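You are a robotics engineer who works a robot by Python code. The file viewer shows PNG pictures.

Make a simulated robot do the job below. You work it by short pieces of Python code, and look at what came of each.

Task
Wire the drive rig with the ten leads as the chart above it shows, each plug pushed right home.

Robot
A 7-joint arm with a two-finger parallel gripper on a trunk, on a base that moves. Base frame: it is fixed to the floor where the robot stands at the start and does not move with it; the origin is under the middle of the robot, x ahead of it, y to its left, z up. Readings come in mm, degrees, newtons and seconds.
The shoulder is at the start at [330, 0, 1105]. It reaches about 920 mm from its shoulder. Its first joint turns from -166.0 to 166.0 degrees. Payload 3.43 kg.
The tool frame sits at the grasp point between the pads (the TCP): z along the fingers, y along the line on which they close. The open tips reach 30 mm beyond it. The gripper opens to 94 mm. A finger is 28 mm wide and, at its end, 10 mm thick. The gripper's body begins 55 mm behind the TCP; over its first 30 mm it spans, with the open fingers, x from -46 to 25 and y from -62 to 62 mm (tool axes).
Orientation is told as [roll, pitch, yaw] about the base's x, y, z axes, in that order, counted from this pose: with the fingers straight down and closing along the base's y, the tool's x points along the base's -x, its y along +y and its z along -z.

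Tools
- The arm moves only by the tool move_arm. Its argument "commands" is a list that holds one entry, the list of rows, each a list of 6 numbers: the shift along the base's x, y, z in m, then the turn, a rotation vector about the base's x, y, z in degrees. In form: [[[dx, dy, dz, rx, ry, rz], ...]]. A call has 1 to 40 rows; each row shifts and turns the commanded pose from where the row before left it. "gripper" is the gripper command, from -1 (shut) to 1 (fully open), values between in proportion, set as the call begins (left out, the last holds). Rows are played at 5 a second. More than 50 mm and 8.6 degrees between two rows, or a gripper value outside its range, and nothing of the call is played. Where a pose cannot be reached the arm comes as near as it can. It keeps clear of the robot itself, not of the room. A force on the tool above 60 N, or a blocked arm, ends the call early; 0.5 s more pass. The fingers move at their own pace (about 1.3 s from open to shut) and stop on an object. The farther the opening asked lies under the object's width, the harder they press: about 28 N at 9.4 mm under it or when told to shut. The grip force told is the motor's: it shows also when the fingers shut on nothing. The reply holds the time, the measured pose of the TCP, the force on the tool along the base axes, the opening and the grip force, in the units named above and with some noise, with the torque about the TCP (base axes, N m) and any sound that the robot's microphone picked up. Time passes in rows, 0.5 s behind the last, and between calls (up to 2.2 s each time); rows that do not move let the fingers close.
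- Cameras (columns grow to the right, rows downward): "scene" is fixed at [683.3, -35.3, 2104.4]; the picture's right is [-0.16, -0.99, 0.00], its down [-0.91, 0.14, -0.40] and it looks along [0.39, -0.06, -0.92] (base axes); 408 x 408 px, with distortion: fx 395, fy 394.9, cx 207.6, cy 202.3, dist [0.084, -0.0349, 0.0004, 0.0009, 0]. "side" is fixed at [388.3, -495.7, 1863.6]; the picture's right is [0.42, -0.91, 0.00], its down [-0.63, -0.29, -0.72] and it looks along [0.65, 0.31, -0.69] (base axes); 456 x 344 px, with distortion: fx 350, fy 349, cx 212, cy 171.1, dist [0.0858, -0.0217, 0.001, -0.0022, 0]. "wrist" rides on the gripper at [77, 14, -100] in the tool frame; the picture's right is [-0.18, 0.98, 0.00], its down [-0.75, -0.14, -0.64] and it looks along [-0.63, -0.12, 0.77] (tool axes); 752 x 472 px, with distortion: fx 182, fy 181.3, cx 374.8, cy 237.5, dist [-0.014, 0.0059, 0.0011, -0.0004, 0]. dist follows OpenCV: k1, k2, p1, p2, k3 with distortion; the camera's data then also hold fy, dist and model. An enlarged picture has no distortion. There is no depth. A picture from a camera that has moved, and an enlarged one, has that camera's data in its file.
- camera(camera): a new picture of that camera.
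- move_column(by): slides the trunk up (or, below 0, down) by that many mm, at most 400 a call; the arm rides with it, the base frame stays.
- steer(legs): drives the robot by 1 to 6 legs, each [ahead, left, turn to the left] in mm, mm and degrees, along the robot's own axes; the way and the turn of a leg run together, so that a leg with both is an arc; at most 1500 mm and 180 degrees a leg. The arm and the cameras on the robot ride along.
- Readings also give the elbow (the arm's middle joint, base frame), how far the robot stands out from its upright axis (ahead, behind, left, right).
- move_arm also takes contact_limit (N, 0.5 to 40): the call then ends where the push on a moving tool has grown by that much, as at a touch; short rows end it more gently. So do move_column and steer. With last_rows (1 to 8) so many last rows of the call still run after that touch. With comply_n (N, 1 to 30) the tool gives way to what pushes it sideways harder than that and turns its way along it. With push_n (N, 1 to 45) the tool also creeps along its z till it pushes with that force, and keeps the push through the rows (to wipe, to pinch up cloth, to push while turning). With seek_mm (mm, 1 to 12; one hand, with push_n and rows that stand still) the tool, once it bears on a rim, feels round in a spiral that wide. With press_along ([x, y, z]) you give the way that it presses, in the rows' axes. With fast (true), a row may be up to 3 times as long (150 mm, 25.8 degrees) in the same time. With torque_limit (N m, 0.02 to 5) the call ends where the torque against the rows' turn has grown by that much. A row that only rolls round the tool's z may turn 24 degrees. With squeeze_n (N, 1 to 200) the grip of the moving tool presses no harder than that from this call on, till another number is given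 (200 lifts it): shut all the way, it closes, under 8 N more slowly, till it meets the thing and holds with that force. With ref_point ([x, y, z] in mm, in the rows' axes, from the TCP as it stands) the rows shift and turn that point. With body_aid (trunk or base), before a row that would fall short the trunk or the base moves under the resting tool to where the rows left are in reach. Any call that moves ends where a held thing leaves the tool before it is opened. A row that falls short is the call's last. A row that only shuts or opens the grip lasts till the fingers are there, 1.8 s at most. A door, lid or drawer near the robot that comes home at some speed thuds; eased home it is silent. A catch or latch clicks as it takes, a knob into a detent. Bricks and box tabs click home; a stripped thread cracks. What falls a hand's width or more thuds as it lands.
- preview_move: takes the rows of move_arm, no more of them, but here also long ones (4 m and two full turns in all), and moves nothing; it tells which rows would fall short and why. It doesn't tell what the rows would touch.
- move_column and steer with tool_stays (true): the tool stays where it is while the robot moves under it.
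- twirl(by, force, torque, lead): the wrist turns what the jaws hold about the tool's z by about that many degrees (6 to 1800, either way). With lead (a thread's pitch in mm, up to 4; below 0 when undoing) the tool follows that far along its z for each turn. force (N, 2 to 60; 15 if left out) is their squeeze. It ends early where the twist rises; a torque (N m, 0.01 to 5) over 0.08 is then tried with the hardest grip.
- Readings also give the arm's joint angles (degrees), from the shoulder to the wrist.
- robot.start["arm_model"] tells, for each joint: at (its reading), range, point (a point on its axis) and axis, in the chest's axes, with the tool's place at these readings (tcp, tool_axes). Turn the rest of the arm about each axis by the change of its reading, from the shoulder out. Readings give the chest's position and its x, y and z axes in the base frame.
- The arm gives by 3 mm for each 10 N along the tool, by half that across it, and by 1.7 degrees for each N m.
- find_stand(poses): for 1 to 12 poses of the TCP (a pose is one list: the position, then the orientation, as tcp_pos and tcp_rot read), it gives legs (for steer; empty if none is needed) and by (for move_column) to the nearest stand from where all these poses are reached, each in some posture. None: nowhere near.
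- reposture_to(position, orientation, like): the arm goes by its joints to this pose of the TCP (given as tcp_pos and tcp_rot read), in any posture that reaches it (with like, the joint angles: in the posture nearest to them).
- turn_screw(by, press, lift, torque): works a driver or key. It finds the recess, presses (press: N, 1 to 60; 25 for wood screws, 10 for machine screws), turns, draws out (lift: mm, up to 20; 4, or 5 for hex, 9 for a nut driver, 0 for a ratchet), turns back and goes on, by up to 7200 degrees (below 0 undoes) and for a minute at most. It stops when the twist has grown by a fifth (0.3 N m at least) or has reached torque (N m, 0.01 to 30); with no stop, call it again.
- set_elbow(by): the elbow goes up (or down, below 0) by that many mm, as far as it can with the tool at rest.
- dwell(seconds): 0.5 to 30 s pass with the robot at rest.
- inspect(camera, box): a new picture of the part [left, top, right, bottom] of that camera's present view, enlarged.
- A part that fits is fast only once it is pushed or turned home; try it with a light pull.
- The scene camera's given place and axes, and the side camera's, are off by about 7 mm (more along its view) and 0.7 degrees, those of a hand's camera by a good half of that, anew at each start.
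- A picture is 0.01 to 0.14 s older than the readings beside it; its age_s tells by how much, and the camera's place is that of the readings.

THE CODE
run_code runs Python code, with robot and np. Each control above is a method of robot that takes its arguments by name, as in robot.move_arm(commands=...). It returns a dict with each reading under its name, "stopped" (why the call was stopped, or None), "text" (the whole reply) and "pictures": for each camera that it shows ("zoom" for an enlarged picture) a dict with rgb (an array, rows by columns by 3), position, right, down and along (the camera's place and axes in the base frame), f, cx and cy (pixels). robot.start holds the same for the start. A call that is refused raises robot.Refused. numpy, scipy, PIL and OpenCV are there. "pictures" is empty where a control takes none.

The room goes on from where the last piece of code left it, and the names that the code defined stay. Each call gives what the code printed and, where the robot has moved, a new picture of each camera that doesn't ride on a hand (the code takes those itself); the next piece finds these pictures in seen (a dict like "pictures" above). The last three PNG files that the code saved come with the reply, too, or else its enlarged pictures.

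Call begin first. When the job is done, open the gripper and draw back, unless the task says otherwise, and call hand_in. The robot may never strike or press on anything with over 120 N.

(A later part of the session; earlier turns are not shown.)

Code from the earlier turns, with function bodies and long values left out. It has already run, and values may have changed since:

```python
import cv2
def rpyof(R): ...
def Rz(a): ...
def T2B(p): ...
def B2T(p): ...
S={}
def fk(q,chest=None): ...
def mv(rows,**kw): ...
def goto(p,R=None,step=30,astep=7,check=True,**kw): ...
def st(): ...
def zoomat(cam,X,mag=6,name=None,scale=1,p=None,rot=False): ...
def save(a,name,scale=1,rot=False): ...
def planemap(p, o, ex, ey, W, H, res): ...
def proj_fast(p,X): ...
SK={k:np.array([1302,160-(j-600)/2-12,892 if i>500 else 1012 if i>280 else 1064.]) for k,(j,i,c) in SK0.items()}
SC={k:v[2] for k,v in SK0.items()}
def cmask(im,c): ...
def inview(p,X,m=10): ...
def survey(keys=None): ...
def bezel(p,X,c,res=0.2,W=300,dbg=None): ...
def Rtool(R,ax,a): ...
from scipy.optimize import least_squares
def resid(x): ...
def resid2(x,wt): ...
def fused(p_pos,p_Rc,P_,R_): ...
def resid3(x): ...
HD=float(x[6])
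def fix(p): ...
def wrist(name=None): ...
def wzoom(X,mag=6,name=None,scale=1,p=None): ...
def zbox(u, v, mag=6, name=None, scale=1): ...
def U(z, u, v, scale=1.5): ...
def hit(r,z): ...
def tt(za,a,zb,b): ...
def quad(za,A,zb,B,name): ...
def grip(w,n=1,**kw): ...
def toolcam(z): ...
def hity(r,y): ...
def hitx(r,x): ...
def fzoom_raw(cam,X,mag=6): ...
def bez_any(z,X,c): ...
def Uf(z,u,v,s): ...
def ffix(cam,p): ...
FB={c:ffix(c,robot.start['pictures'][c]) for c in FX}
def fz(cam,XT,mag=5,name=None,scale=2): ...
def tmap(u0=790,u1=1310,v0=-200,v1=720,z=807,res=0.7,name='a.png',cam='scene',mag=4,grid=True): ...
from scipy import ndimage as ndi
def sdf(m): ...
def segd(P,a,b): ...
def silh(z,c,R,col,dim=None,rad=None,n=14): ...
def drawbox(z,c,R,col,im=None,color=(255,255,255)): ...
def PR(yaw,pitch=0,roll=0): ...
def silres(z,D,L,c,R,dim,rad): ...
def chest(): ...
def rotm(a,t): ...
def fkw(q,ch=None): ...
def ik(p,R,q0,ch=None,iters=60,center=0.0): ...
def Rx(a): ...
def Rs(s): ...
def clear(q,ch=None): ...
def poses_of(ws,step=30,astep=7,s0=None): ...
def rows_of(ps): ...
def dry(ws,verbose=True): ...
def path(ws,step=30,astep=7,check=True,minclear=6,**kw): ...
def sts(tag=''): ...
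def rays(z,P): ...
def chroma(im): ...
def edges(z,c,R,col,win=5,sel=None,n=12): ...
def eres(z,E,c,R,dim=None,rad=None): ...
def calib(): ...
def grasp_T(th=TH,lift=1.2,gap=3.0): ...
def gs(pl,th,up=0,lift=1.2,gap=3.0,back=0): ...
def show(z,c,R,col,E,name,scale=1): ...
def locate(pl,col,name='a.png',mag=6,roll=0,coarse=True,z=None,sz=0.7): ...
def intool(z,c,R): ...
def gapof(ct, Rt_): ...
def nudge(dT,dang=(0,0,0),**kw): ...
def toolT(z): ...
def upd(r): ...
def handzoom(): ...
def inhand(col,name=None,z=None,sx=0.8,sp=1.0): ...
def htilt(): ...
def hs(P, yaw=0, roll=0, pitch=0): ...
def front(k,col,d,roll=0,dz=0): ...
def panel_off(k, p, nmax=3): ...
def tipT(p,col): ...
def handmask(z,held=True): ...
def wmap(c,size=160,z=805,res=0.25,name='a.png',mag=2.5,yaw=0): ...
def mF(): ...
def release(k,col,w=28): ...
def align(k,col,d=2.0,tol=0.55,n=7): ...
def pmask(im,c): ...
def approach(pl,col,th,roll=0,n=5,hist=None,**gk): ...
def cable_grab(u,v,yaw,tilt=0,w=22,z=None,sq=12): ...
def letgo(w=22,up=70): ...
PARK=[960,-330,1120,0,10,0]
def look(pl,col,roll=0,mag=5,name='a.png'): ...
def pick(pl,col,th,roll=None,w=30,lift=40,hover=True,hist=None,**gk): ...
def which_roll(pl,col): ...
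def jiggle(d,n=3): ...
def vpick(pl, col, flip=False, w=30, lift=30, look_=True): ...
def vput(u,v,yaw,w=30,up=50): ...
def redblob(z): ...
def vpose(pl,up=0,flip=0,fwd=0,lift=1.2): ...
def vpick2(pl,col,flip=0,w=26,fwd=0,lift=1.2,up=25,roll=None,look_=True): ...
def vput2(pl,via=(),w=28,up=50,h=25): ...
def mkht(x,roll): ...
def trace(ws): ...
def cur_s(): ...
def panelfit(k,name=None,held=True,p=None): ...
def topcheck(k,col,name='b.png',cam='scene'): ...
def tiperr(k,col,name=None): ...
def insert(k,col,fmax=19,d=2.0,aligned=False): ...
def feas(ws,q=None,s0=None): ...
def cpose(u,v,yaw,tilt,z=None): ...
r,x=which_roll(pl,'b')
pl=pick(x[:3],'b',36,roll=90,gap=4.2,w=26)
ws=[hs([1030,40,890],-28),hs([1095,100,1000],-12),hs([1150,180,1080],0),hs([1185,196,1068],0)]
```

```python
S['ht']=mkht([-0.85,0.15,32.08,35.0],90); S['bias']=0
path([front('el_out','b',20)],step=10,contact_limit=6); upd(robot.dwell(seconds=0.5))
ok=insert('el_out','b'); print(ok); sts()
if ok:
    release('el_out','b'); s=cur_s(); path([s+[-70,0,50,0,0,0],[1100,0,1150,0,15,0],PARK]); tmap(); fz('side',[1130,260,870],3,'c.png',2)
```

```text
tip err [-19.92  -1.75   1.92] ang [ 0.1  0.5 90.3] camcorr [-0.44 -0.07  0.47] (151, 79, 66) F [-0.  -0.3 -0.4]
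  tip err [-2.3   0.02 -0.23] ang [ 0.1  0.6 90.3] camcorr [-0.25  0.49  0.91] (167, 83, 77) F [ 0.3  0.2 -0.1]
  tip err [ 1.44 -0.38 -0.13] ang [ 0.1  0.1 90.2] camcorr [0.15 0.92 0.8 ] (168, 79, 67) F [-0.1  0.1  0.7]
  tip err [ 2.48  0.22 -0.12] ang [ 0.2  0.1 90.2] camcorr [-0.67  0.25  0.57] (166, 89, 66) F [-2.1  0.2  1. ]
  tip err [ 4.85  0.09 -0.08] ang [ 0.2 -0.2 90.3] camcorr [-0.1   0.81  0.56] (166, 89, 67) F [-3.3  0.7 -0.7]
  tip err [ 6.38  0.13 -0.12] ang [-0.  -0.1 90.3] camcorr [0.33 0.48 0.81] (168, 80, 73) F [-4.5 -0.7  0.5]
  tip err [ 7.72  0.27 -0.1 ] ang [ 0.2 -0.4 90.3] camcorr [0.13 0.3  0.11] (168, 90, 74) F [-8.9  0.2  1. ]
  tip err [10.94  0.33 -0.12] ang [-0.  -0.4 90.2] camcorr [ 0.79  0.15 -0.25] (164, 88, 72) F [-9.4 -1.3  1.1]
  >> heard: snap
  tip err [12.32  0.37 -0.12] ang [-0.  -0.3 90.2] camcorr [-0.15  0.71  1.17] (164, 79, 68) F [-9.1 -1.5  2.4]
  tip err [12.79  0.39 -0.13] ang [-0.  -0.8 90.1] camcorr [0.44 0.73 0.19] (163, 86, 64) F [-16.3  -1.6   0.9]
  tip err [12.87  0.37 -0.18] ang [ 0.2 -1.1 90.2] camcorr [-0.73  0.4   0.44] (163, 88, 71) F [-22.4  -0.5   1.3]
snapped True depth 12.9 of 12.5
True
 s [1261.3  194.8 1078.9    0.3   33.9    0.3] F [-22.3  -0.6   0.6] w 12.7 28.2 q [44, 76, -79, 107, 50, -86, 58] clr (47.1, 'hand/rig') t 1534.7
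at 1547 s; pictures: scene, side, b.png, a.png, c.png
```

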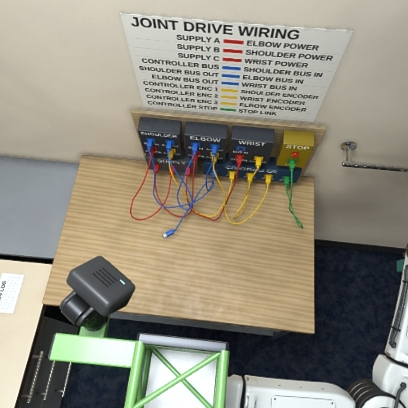

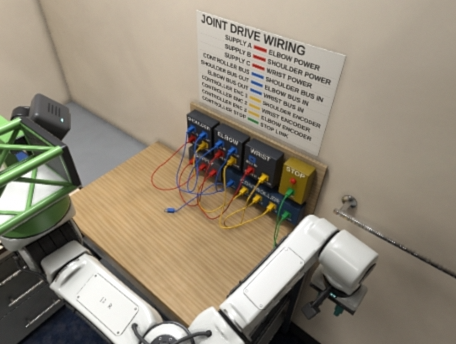

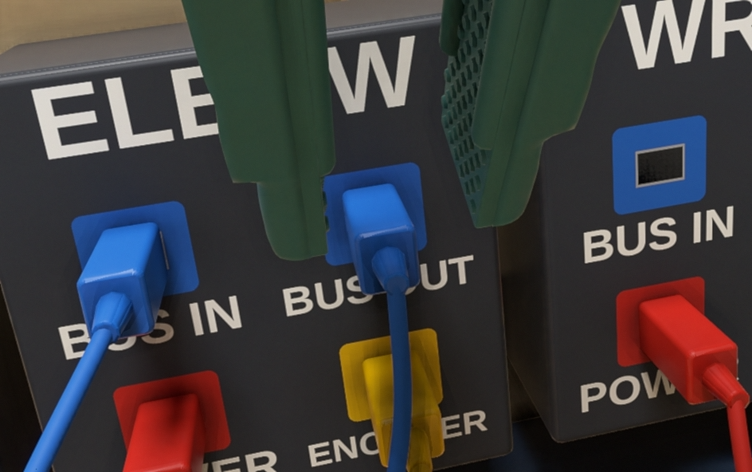

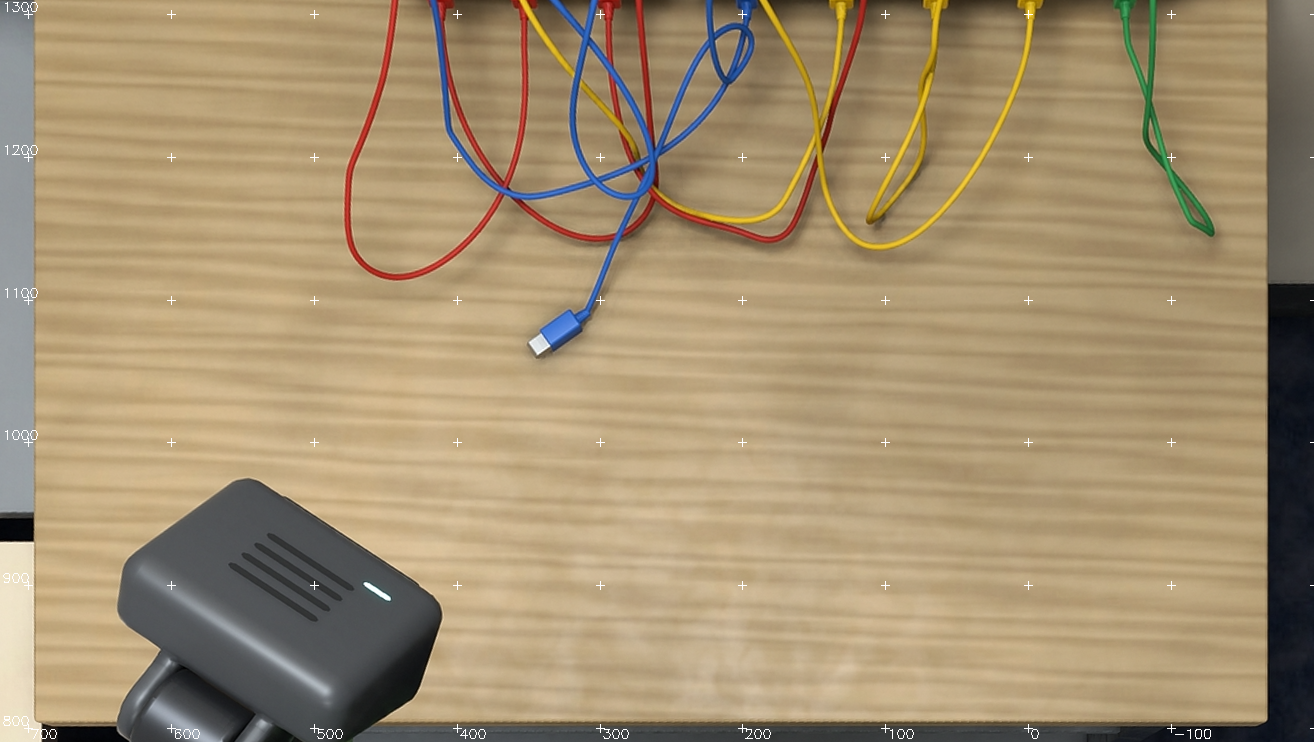

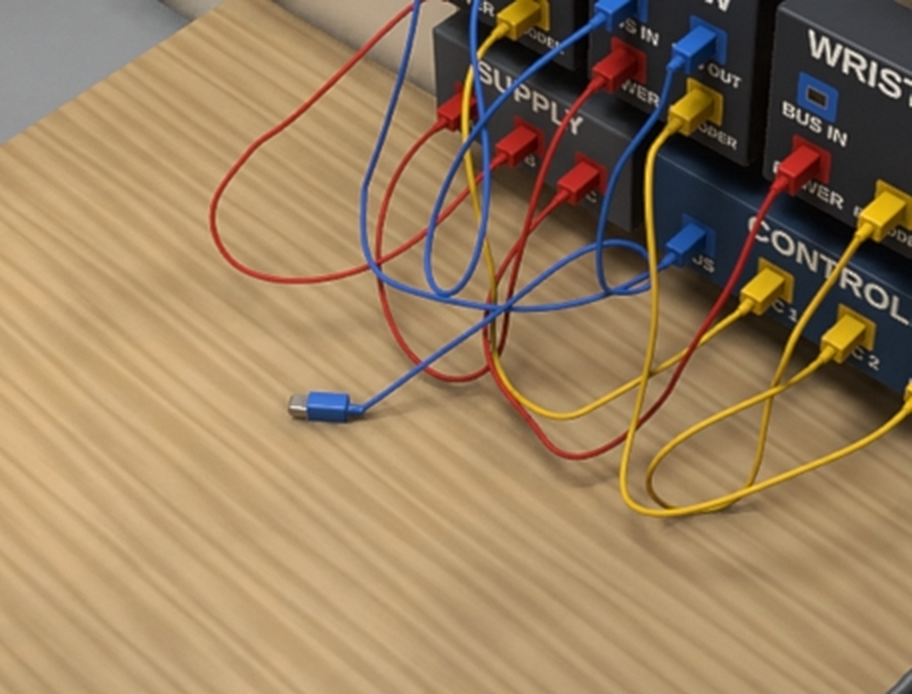

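```python
zs=fz('side',[1130,260,870],3)
o1=B2T(FB['scene']['position']); o2=B2T(zs['position'])
def tri2(map_uv,side_px):
    d1=np.r_[map_uv,807]-o1; d2=B2T(rays(zs,np.array([side_px],float)/2)[0])
    t=np.linalg.lstsq(np.c_[d1,-d2],o2-o1,rcond=None)[0]; return (o1+d1*t[0]).round(),round(float(np.linalg.norm(o1+d1*t[0]-o2-d2*t[1])),1)
print('blue loop',tri2((1173,283),(442,294)))
print('bus loop',tri2((1174,358),(385,282)))
print('red loop',tri2((1117,440),(250,272)))
print('yellow loop',tri2((1138,103),(640,508)))
print('eye',tri2((1290,203),(630,243)))
pl=np.array([1079,327,124.])
ws=[[1050,100,1100,-30,5,0],[1020,330,1000,-56,0,0],vpose(pl,50,-180,6)+[-50,0,0,0,0,0],vpose(pl,50,-180,6),vpose(pl,0,-180,6),vpose([1045,320,97],8,-180,6)]
trace(ws); dry(ws)
```

```text
blue loop (array([1134.,  273.,  906.]), 1.1)
bus loop (array([1160.,  352.,  843.]), 0.6)
red loop (array([1107.,  433.,  837.]), 5.6)
yellow loop (array([1124.,  104.,  844.]), 0.3)
eye (array([1231.,  198.,  929.]), 3.2)
[1050, 100, 1100, -30, 5, 0] [69, 101, -83, 130, 98, -88, 92] 0.0 (208.3, 'hand/rig')
[1020, 330, 1000, -56, 0, 0] [38, 94, -96, 132, 89, -83, 150] 0.0 (206.4, 'hand/rig')
[1026, 332, 882, -56, 0, 0] [37, 79, -107, 126, 71, -83, 148] 0.0 (135.2, 'hand/table')
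[1076, 332, 882, -56, 0, 0] [34, 79, -105, 116, 74, -82, 141] 0.0 (135.2, 'hand/table')
[1076, 332, 832, -56, 0, 0] [35, 72, -107, 112, 67, -82, 138] 0.0 (85.2, 'hand/table')
[1044, 326, 840, -83, 0, 0] [40, 59, -100, 119, 58, -96, 163] 0.0 (86.8, 'hand/table')
dry: q [40, 61, -101, 119, 60, -94, 164] err 0.0 clear (85.2, 'hand/table') | every row is in reach
at 1547 s; pictures: scene, side, 2878_zoom.png
```

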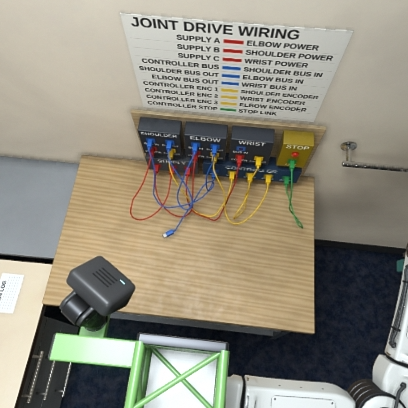

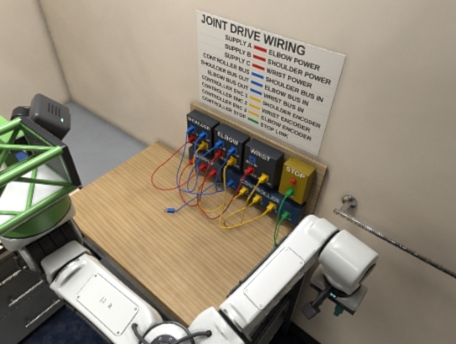

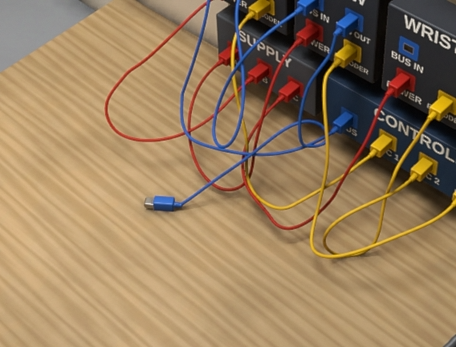

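```python
grip(26); path(ws[:3])
pl=vpick2(pl,'b',flip=-180,fwd=5,lift=2.0,w=26,up=8,roll=90)
vput2([1044,320,97],h=8,up=50,w=26)
path([[1015,330,960,-70,0,0],[1015,310,1000,20,10,0],[1030,300,960,97,30,0]]); upd(robot.dwell(seconds=0.5)); sts()
wzoom(T2B([1044,320,807]),3,'a.png');
```

```text
look [1079.27  327.01  125.52  806.19] [0.2, 38.0, 0.133] -> [1078.97  327.82]
look [1080.2   325.96  125.53  804.66] [0.3, 38.0, 0.139] -> [1079.45  327.73]
vclosed s [1075.8  333.2  835.2  -54.5    0.3   -0.3] F [ 0.7 -0.2 -0.3] w 12.8 28.2 q [34, 75, -108, 112, 69, -80, 138] clr (89.1, 'hand/table') t 1560.8
put s [1044.   324.4  836.7  -83.     0.1    0.4] F [-0.3  0.3 -0.6] w 12.8 28.2 q [38, 70, -108, 119, 63, -85, 168] clr (90.3, 'hand/table') t 1563.6
 s [1031.   299.2  959.3   96.6   29.9    0.4] F [-0.1 -0.1 -1. ] w 25.9 0.1 q [56, 86, -101, 130, 92, -57, -26] clr (184.3, 'hand/table') t 1572.4
at 1572 s; pictures: scene, side, b.png, a.png
```

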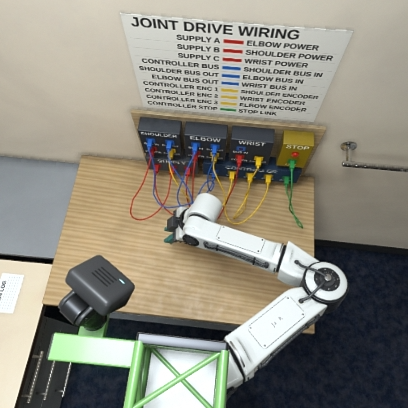

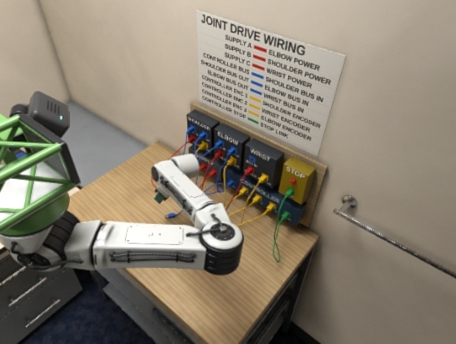

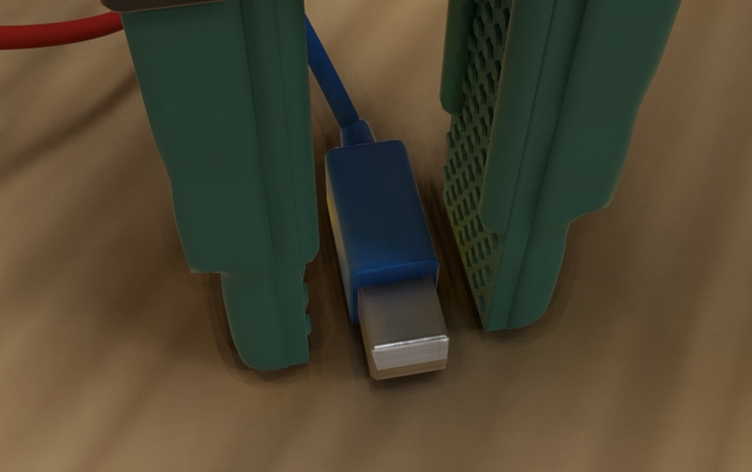

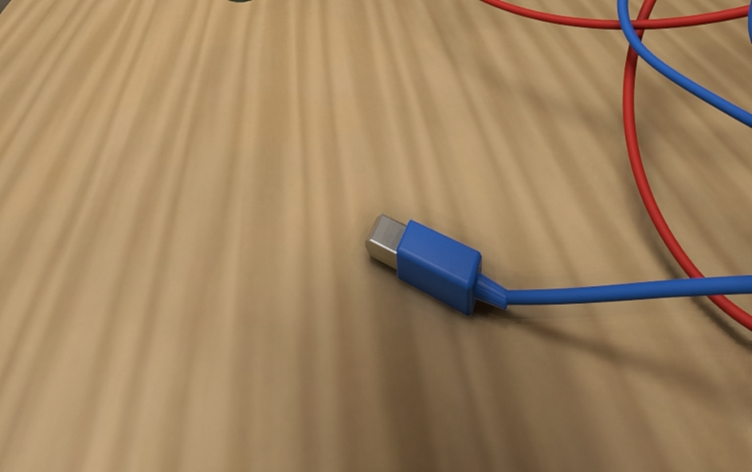

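```python
r,x=which_roll([1052,308,145],'b'); print(r,x)
wmap((1060,300),200,name='a.png')
th=20; t,Rg=grasp_T(th,0.3,4.2); ht_save=S['ht']; S['ht']=(Rg.T@(-t),Rg.T@Rx(90))
trace([[1030,250,1000,120,20,0],gs([1042,235,170],th,60),gs([1042,235,170],th,0),hs([1030,220,900],160),hs([1050,170,1020],90),hs([1130,115,1085],10),hs([1185,115,1068],0),front('wr_in','b',-12.5)])
S['ht']=ht_save
for pl_ in (x[:3],[1042,235,170]):
    s=gs(np.array(pl_,float),th,0); print('camera at',(s[:3]+B2T(Rs(s)@np.array([77,14,-100.]))).round())
```

```text
rolls [(np.float64(0.7667431165654179), 0.34, 60, 0, array([1064.23,  309.01,  145.04,  803.51])), (np.float64(0.20838403587659832), 0.11, 58, 90, array([1063.61,  306.74,  144.74,  806.59]))]
90 [1063.61  306.74  144.74  806.59]
[1030, 250, 1000, 120, 20, 0] [56, 89, -93, 127, 103, -75, -51] 0.0 (187.9, 'wrist/rig')
[1055, 233, 894, 170, 20, 0] [45, 82, -103, 110, 97, -86, -105] 0.0 (108.6, 'hand/rig')
[1055, 233, 834, 170, 20, 0] [44, 77, -108, 106, 92, -82, -107] 0.0 (78.3, 'hand/table')
[1044, 215, 927, 160, 20, 0] [50, 84, -100, 115, 100, -85, -96] 0.0 (101.4, 'hand/table')
[1050, 155, 1047, 90, 20, 0] [70, 92, -87, 128, 104, -74, -33] 0.0 (133.9, 'hand/rig')
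[1116, 112, 1112, 10, 20, 0] [68, 97, -84, 128, 84, -78, 52] 0.0 (168.8, 'hand/rig')
[1170, 115, 1095, 0, 20, 0] [61, 96, -88, 118, 79, -79, 59] 0.0 (113.5, 'hand/rig')
[1265, 115, 1080, 0, 20, 0] [49, 94, -89, 96, 79, -77, 49] 0.0 (35.0, 'hand/rig')
camera at [1154.  226.  902.]
camera at [1158.  200.  902.]
at 1572 s; pictures: a.png
```

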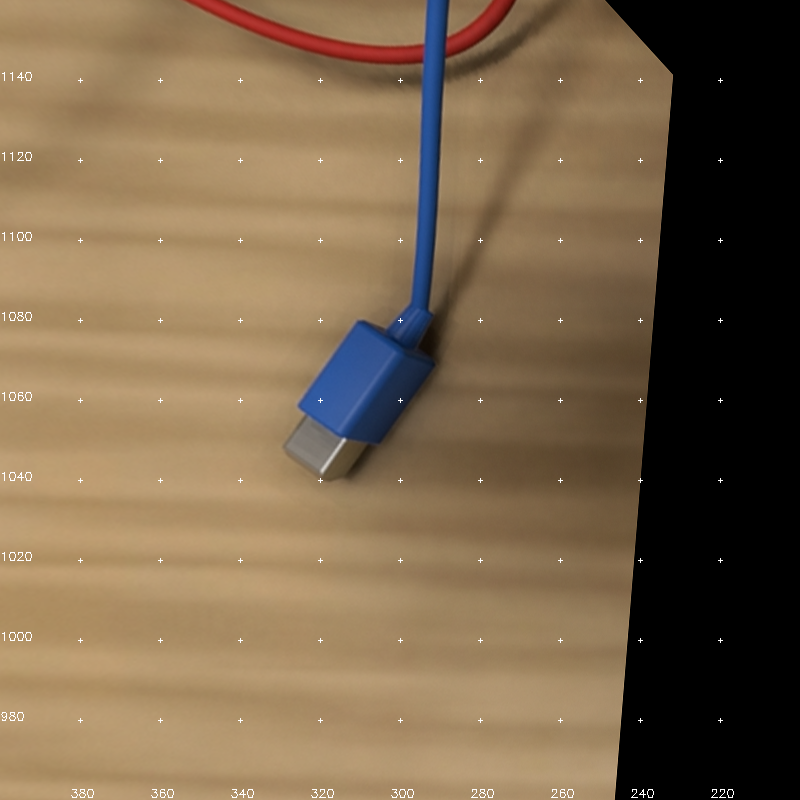

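```python
pl=np.array([1063.6,306.7,144.7])
path([[1040,305,960,144.7,20,0],gs(pl,20,70)],step=12,contact_limit=4)
pl=pick(pl,'b',20,roll=90,gap=4.4,w=26,ups=(60,28),lift=20)
fz('side',[1130,260,870],3,'c.png',2);
```

```text
look [1063.51  307.05  144.94  805.85] [0.15, 61.0, 0.048] -> [1064.73  305.88]
look [1062.68  307.11  145.23  806.66] [0.21, 62.0, 0.103] -> [1063.61  306.2 ]
plug [1063.15  307.02  144.9   807.26] [0.21, 62.0, 0.093] gap/lift/y [4.06, 6.03, 0.91] corr [-0.42 -1.17 -5.72] -0.5
plug [1062.29  308.12  145.02  806.57] [0.27, 58.0, 0.107] gap/lift/y [3.07, 0.93, -0.81] corr [ 1.38 -0.29 -0.62] -0.5
plug [1063.14  307.18  145.09  806.44] [0.25, 59.0, 0.106] gap/lift/y [4.54, 1.05, -0.08] corr [-0.24 -0.1  -0.74] -0.5
closed s [1077.   297.3  834.4  145.5   19.9    0.4] F [-0.5 -0.2  0.2] w 13.0 27.7 q [37, 79, -108, 102, 95, -71, -82] clr (80.4, 'hand/table') t 1584.7
inhand [-4.8   0.09 30.52 19.23] d [-0.06  0.09 -0.35 -0.64] n 44 good 31 gap 4.43
at 1586 s; pictures: scene, side, a.png, b.png, c.png
```

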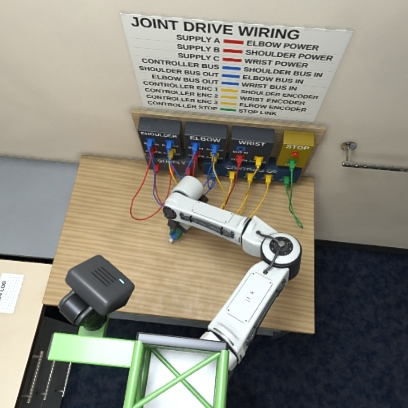

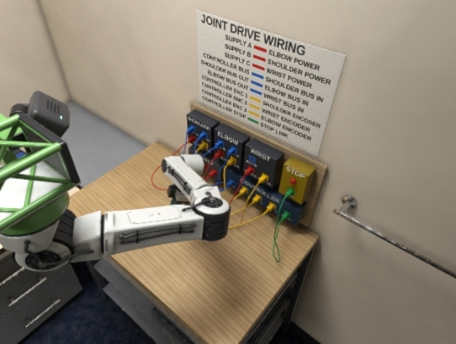

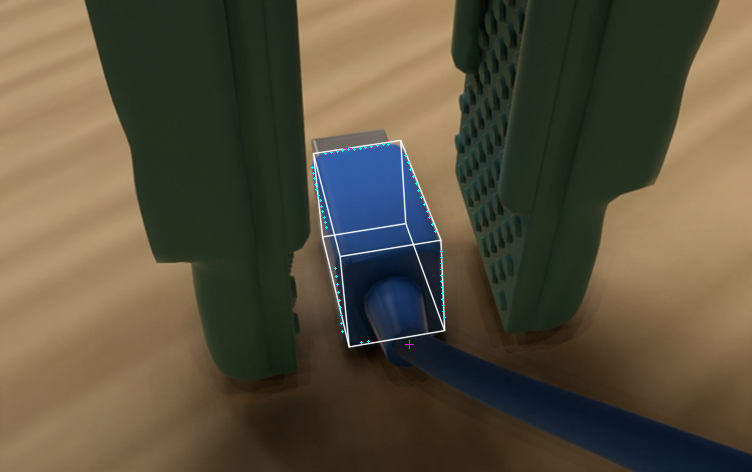

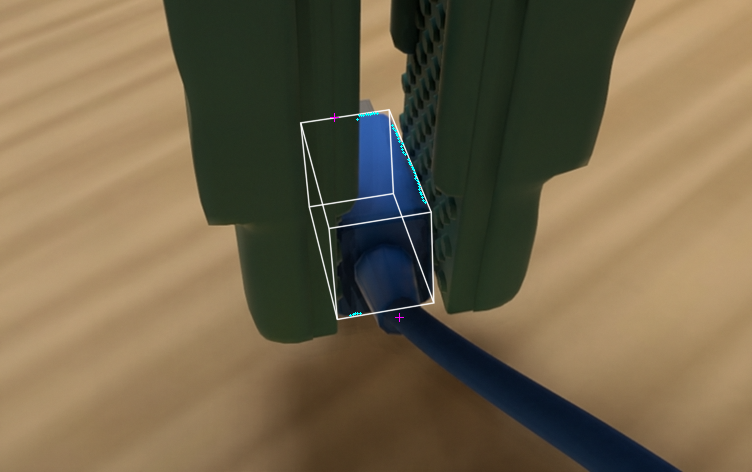

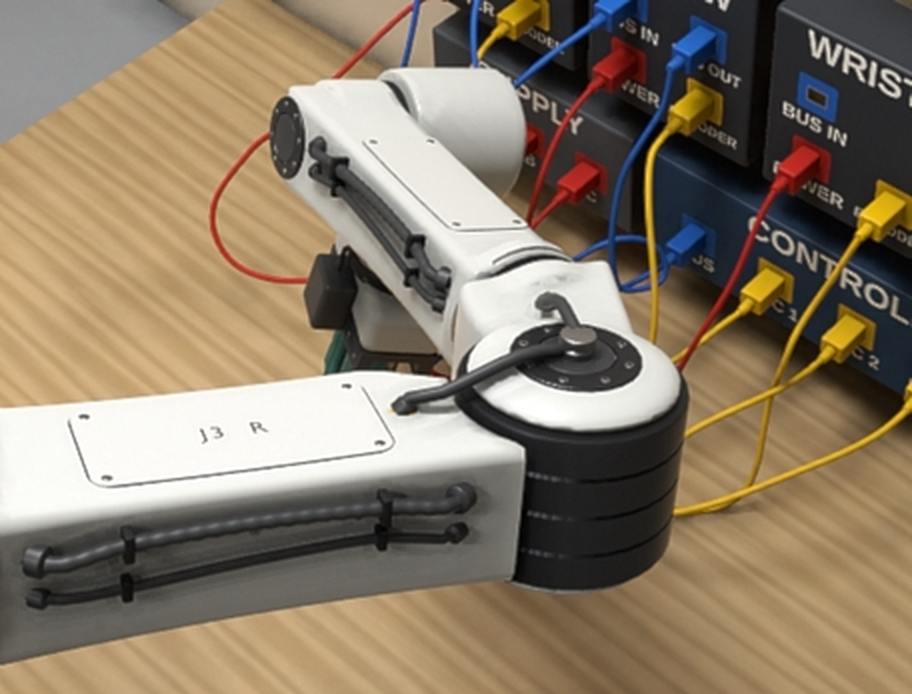

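```python
ws=[hs([1030,280,845],140),hs([1010,210,890],130),hs([1025,150,1000],95),hs([1085,115,1075],40),hs([1140,115,1085],0),hs([1185,115,1068],0)]
trace(ws+[front('wr_in','b',-12.5)])
path(ws[:3],step=14,astep=5,contact_limit=5); sts()
assert not S['r']['stopped']
path(ws[3:],step=18,astep=6); upd(robot.dwell(seconds=0.5)); sts()
h=inhand('b','c.png'); wrist('a.png'); fz('side',[1220,130,1030],3,'b.png',2);
```

```text
[1041, 271, 872, 140, 19, 0] [46, 80, -107, 115, 92, -73, -73] 0.0 (107.2, 'hand/table')
[1019, 199, 917, 130, 19, 0] [60, 84, -104, 124, 95, -74, -68] 0.0 (131.6, 'hand/table')
[1026, 135, 1027, 95, 19, 0] [73, 91, -90, 130, 103, -74, -40] 0.0 (179.9, 'hand/table')
[1074, 106, 1102, 40, 19, 0] [75, 95, -82, 131, 94, -74, 17] 0.0 (192.2, 'hand/rig')
[1125, 115, 1112, 0, 19, 0] [65, 98, -85, 126, 82, -80, 62] 0.0 (160.6, 'hand/rig')
[1170, 115, 1095, 0, 19, 0] [60, 96, -88, 117, 80, -79, 59] 0.0 (112.8, 'hand/rig')
[1265, 115, 1080, 0, 19, 0] [48, 93, -89, 95, 79, -77, 48] 0.0 (35.0, 'hand/rig')
 s [1026.4  136.3 1028.1   95.3   19.1   -0.3] F [-0.5  0.1  0.5] w 13.0 27.9 q [73, 97, -93, 130, 106, -68, -42] clr (211.3, 'hand/rig') t 1597.0
 s [1170.6  113.9 1093.6   -0.2   19.5   -0.1] F [-0.4  0.7  0.2] w 13.0 28.1 q [60, 106, -95, 118, 85, -68, 60] clr (113.0, 'hand/rig') t 1601.8
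inhand [-4.62  0.11 30.48 18.82] d [ 0.18  0.11 -0.04 -0.41] n 45 good 35 gap 4.22
at 1602 s; pictures: scene, side, c.png, a.png, b.png
```

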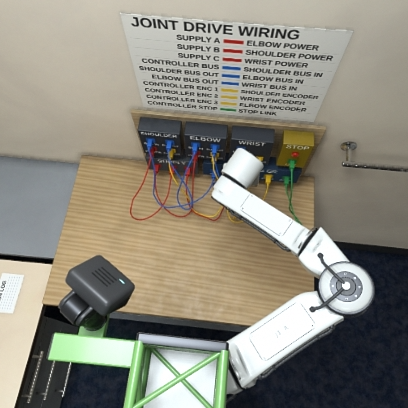

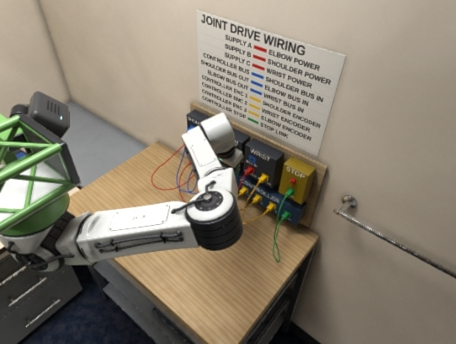

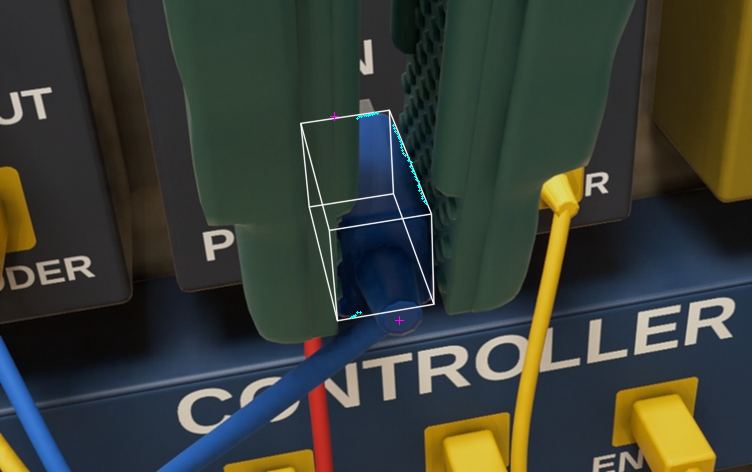

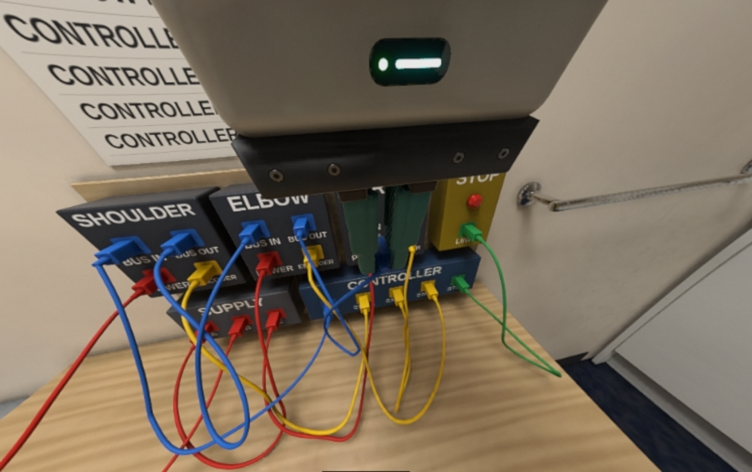

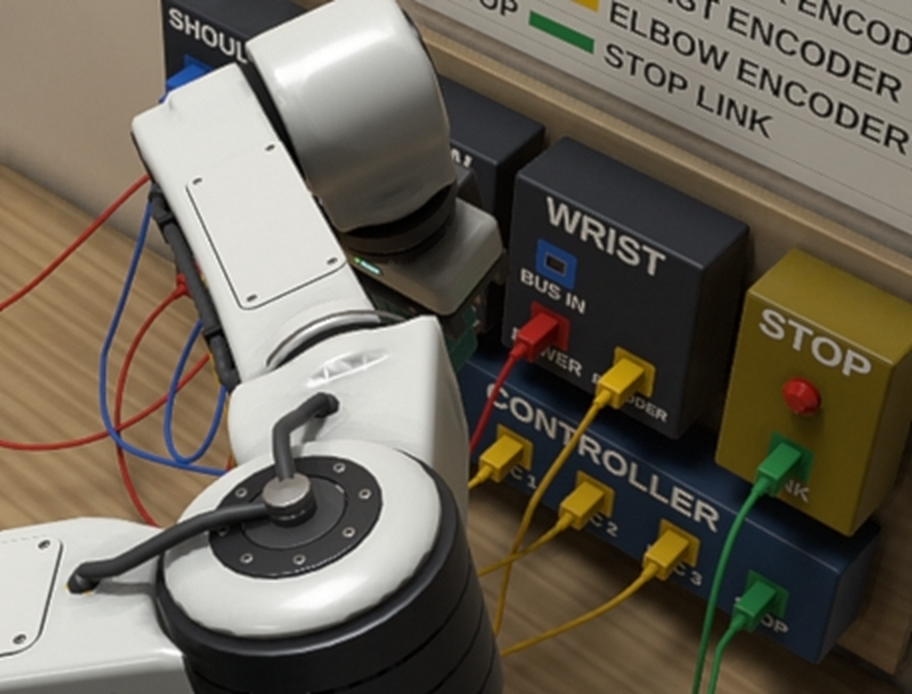

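```python
S['ht']=mkht([-4.7,0.1,30.5,19.0],90); S['bias']=0
path([front('wr_in','b',20)],step=10,contact_limit=5); upd(robot.dwell(seconds=0.5))
ok=insert('wr_in','b'); print(ok); sts()
if ok:
    release('wr_in','b'); s=cur_s(); path([s+[-70,0,45,0,0,0],[1100,0,1150,0,15,0],PARK]); tmap(); fz('side',[1250,190,950],2.6,'c.png',2)
```

```text
tip err [-20.15   0.63   1.7 ] ang [-0.2 -0.1 90. ] camcorr [-0.45  0.43  0.91] (61, 37, 21) F [ 0.2 -0.2  0.4]
  tip err [-3.52  0.39 -1.82] ang [-0.1 -0.1 90. ] camcorr [-0.23 -0.38  0.35] (81, 46, 30) F [ 0.5 -0.3 -0.1]
  tip err [-2.15 -0.34 -0.3 ] ang [-0.1 -0.1 89.9] camcorr [-0.08 -0.21  0.32] (90, 50, 38) F [ 0.2  0.4 -0.2]
  tip err [ 0.39 -0.99 -0.21] ang [-0.1 -0.1 89.9] camcorr [ 0.53  0.53 -0.04] (94, 54, 36) F [-0.5 -0.3 -0.2]
  tip err [ 2.24 -0.32  0.15] ang [-0.2  0.1 89.9] camcorr [-0.11  0.08  0.38] (94, 54, 37) F [-1.1 -0.2  1.6]
  tip err [4.   0.06 0.09] ang [-0.3 -0.3 89.9] camcorr [ 0.49  0.08 -0.15] (94, 53, 37) F [-4.7 -0.9  1.7]
  tip err [5.92 0.11 0.05] ang [-0.2 -0.4 89.9] camcorr [-0.28  0.04 -0.01] (94, 55, 38) F [-3.1 -0.9  0. ]
  tip err [7.31 0.13 0.15] ang [-0.2 -0.6 89.9] camcorr [ 0.04  0.7  -0.67] (97, 57, 36) F [-8.  -1.5  0.6]
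  tip err [8.59 0.12 0.1 ] ang [-0.2 -0.8 89.9] camcorr [-0.19 -0.48  0.91] (94, 51, 35) F [-11.5  -1.2   0.2]
  >> heard: snap
  tip err [12.65  0.06  0.06] ang [-0.1 -0.9 90. ] camcorr [ 0.12 -0.76  0.63] (98, 53, 33) F [-8.7  0.4 -0.5]
  tip err [12.75  0.03  0.09] ang [-0.1 -1.4 89.9] camcorr [ 0.09 -0.18  0.18] (103, 62, 36) F [-15.3  -0.3  -1. ]
  tip err [12.79  0.03 -0.04] ang [-0.1 -1.5 89.9] camcorr [ 0.23 -0.29 -0.11] (101, 60, 38) F [-20.9  -1.1   1.4]
snapped True depth 12.8 of 12.5
True
 s [1266.2  116.4 1081.1   -0.    17.5   -0. ] F [-21.7  -0.2   0.9] w 13.0 28.0 q [47, 102, -98, 93, 89, -70, 48] clr (35.0, 'hand/rig') t 1618.4
at 1629 s; pictures: scene, side, b.png, a.png, c.png
```

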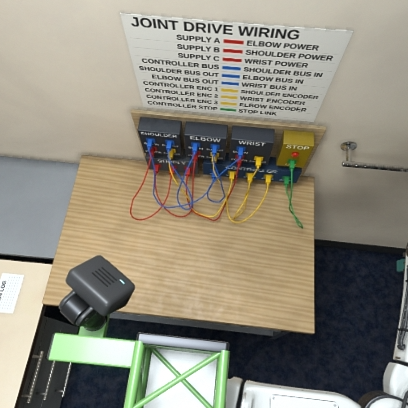

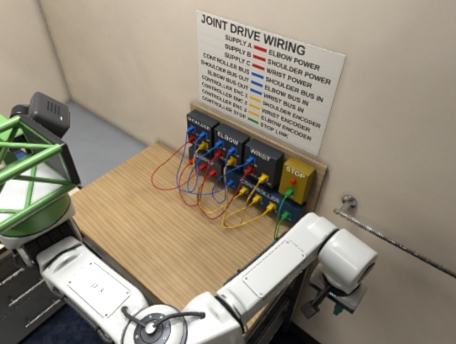

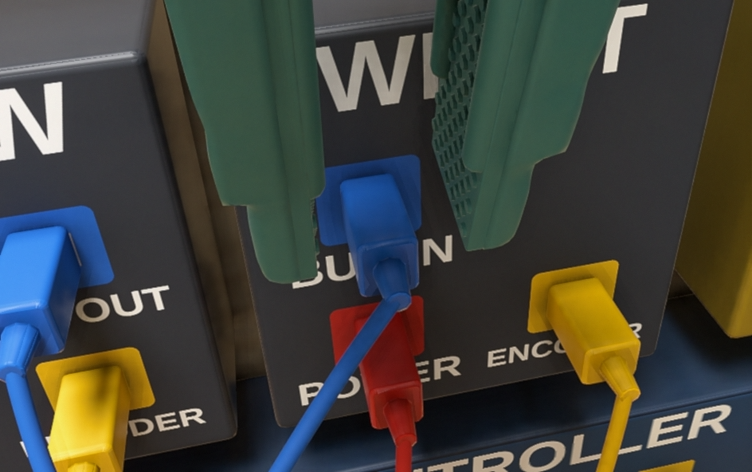

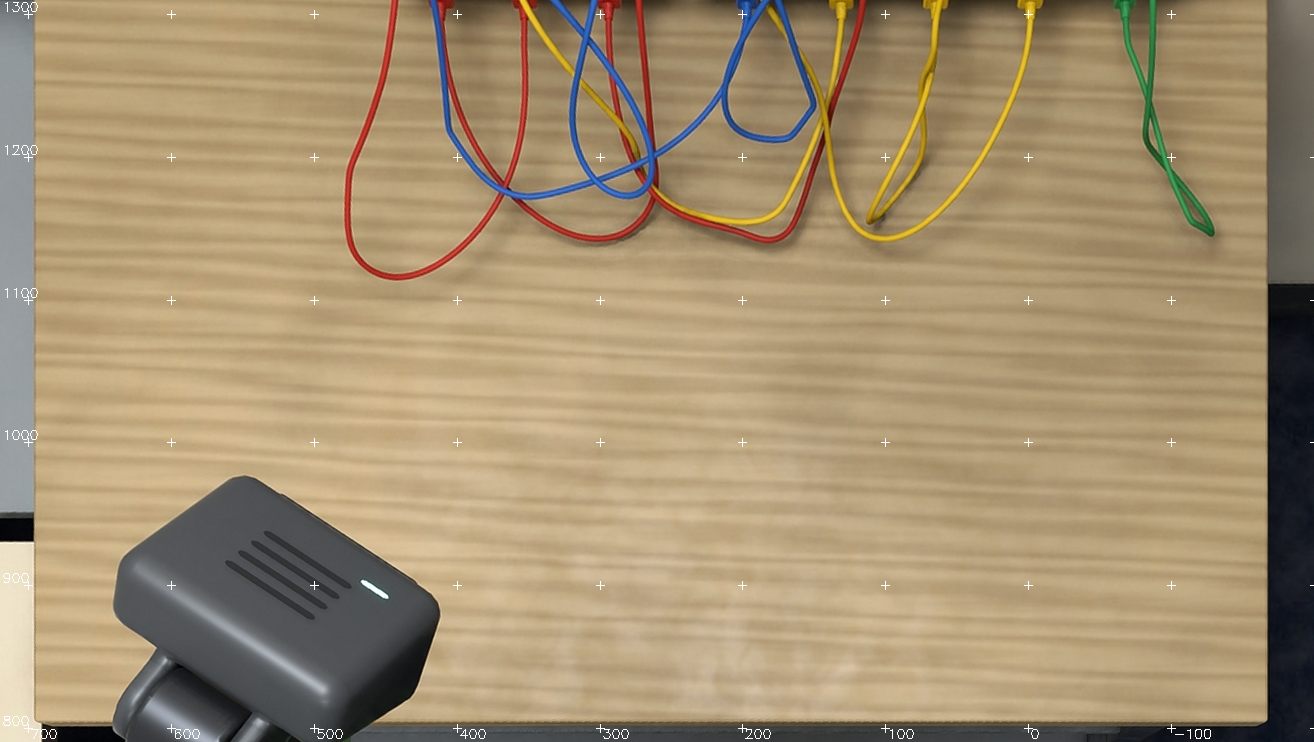

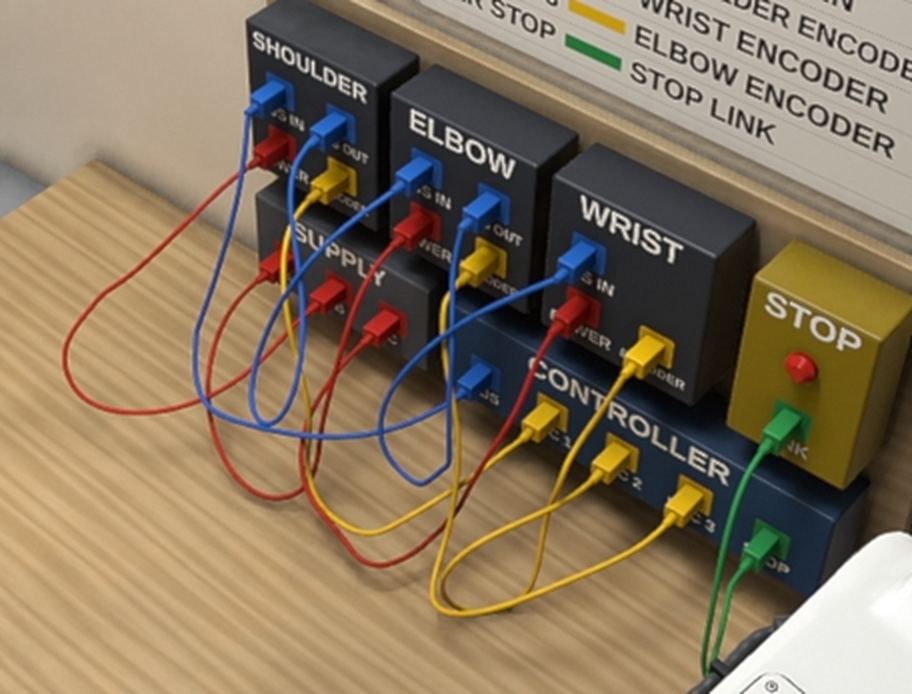

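```python
def bezel_shift(z,k):
    F=chroma(z['rgb']); H,W=F.shape[:2]; M=cmask(cv2.GaussianBlur(z['rgb'],(0,0),0.6),SC[k]).astype(np.float32); t=np.arange(-4,4.01,0.1); obs=[]
    hm=np.zeros((H,W),np.uint8); B=np.array([[a,b,c] for a in(0,-38) for b in(-9.2,9.2) for c in(-9.2,9.2)])+SK[k]
    cv2.fillConvexPoly(hm,cv2.convexHull(np.round(proj_fast(z,B@Rz(HD).T)).astype(np.int32)),1)
    for ax,half,oth in((1,13.65,10.5),(2,12.65,11.5)):
        for sg in(1,-1):
            for a in np.linspace(-oth,oth,16):
                X=np.tile(SK[k],(len(t),1)); X[:,ax]+=sg*(half+t); X[:,3-ax]+=a; Q=proj_fast(z,X@Rz(HD).T)
                if Q.min()<1 or Q[:,0].max()>W-2 or Q[:,1].max()>H-2: continue
                m=ndi.map_coordinates(M,[Q[:,1],Q[:,0]],order=1)>.5; tr=np.where(m[:-1]&~m[1:])[0]; tr=tr[(tr>=14)&(tr<len(t)-15)]
                if len(tr)!=1: continue
                i=tr[0]; Qi=np.round(Q[i-14:i+15]).astype(int)
                if hm[Qi[:,1],Qi[:,0]].any(): continue
                pr=np.array([ndi.map_coordinates(F[...,c_],[Q[i-14:i+15,1],Q[i-14:i+15,0]],order=1) for c_ in range(3)]).T; di=pr[-1]-pr[0]
                if di@di<200: continue
                te=t[i-14]+0.1*((1-np.clip((pr-pr[0])@di/(di@di),0,1)).sum()-.5); obs.append((ax,sg*te))
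    return np.array([np.median([o[1] for o in obs if o[0]==ax] or [np.nan]) for ax in(1,2)]),len(obs)
ROLL={k:(90 if SC[k] in 'bg' or k=='wr_pw' else 0) for k in SK}
def standoff(z,k):
    sh,n=bezel_shift(z,k); sh=np.nan_to_num(sh); col=SC[k]; best=None
    for r0 in ((90,) if col in 'bg' else (0,90)):
        pose=lambda x:(T2B(SK[k]+[-12.95-x[0],sh[0]+x[1],sh[1]+x[2]]),Rz(HD)@Rx(r0+x[3]))
        x=np.zeros(4)
        for win in (6,5,4):
            E=edges(z,*pose(x),col,win=win)
            if len(E)<8: break
            f=lambda x:np.r_[np.sign(eres(z,E,*pose(x)))*np.sqrt(np.log1p((eres(z,E,*pose(x))/0.2)**2)),x/[5,0.25,0.25,2]]
            x=least_squares(f,x).x
        if len(E)<8: continue
        good=int((np.abs(eres(z,E,*pose(x)))<0.25).sum())
        if best is None or good>best[0]: best=(good,len(E),x,r0,pose(x),E)
    return best,sh,n
def crop(z,k,c,R,E,half=32):
    im=z['rgb'].copy(); q=proj_fast(z,T2B(SK[k]+[-14,0,0])[None])[0]; ppm=np.linalg.norm(np.diff(proj_fast(z,np.array([T2B(SK[k]),T2B(SK[k])+np.array(z['right'])])),axis=0)); h=half*ppm; sc=110/h
    out=cv2.warpAffine(im,np.array([[sc,0,110-sc*q[0]],[0,sc,110-sc*q[1]]]),(220,220),flags=cv2.INTER_CUBIC)
    for e in E: cv2.circle(out,tuple(np.round((np.array(e[2])-q)*sc+110).astype(int)),1,(0,255,255),-1)
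    cv2.putText(out,k,(3,14),0,0.5,(255,255,255)); return out
tiles=[]
for k in SK:
    z=fz('side',SK[k]+[-10,0,0],6); b,sh,n=standoff(z,k)
    if b is None: print(k,'no fit'); tiles.append(crop(z,k,None,None,[])); continue
    print(k,'gap %.2f'%b[2][0],'roll',b[3],'good',b[0],'/',b[1],'bezel',sh.round(2),n); tiles.append(crop(z,k,*b[4],b[5]))
save(np.vstack([np.hstack(tiles[i:i+5]) for i in range(0,20,5)]),'a.png')
fz('scene',[1360,180,1290],1.7,'b.png',2);
```

```text
sh_in gap -0.39 roll 90 good 17 / 32 bezel [-0.39 -0.16] 37
sh_out gap -0.06 roll 90 good 24 / 32 bezel [-0.22  0.01] 38
el_in gap -0.02 roll 90 good 23 / 31 bezel [-0.2  -0.15] 38
el_out gap 0.05 roll 90 good 26 / 32 bezel [-0.2   0.15] 39
wr_in gap 0.16 roll 90 good 23 / 30 bezel [ 0.09 -0.11] 39
sh_pw gap -0.15 roll 90 good 26 / 34 bezel [-0.55  0.21] 38
sh_enc gap 0.11 roll 0 good 28 / 34 bezel [-0.51  0.15] 34
el_pw gap 0.90 roll 0 good 29 / 34 bezel [-0.72  0.49] 39
el_enc gap 0.12 roll 0 good 32 / 35 bezel [-0.1   0.02] 39
wr_pw gap 0.22 roll 90 good 23 / 32 bezel [-0.06  0.24] 41
wr_enc gap 0.16 roll 0 good 28 / 33 bezel [0.04 0.42] 39
link gap -0.81 roll 90 good 21 / 31 bezel [ 0.48 -0.13] 40
A gap -0.41 roll 0 good 33 / 45 bezel [0.31 0.39] 10
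B gap 0.13 roll 0 good 27 / 35 bezel [-0.27  0.72] 34
C gap -0.02 roll 0 good 28 / 35 bezel [-0.2   0.36] 40
bus gap -0.67 roll 90 good 9 / 14 bezel [-0.13  0.05] 9
e1 gap 0.20 roll 0 good 30 / 36 bezel [0.18 0.24] 39
e2 gap 0.14 roll 0 good 31 / 36 bezel [0.45 0.02] 41
e3 gap 0.06 roll 0 good 34 / 37 bezel [0.34 0.52] 40
stop gap 0.14 roll 90 good 23 / 32 bezel [0.59 0.28] 42
at 1629 s; pictures: a.png, b.png
```

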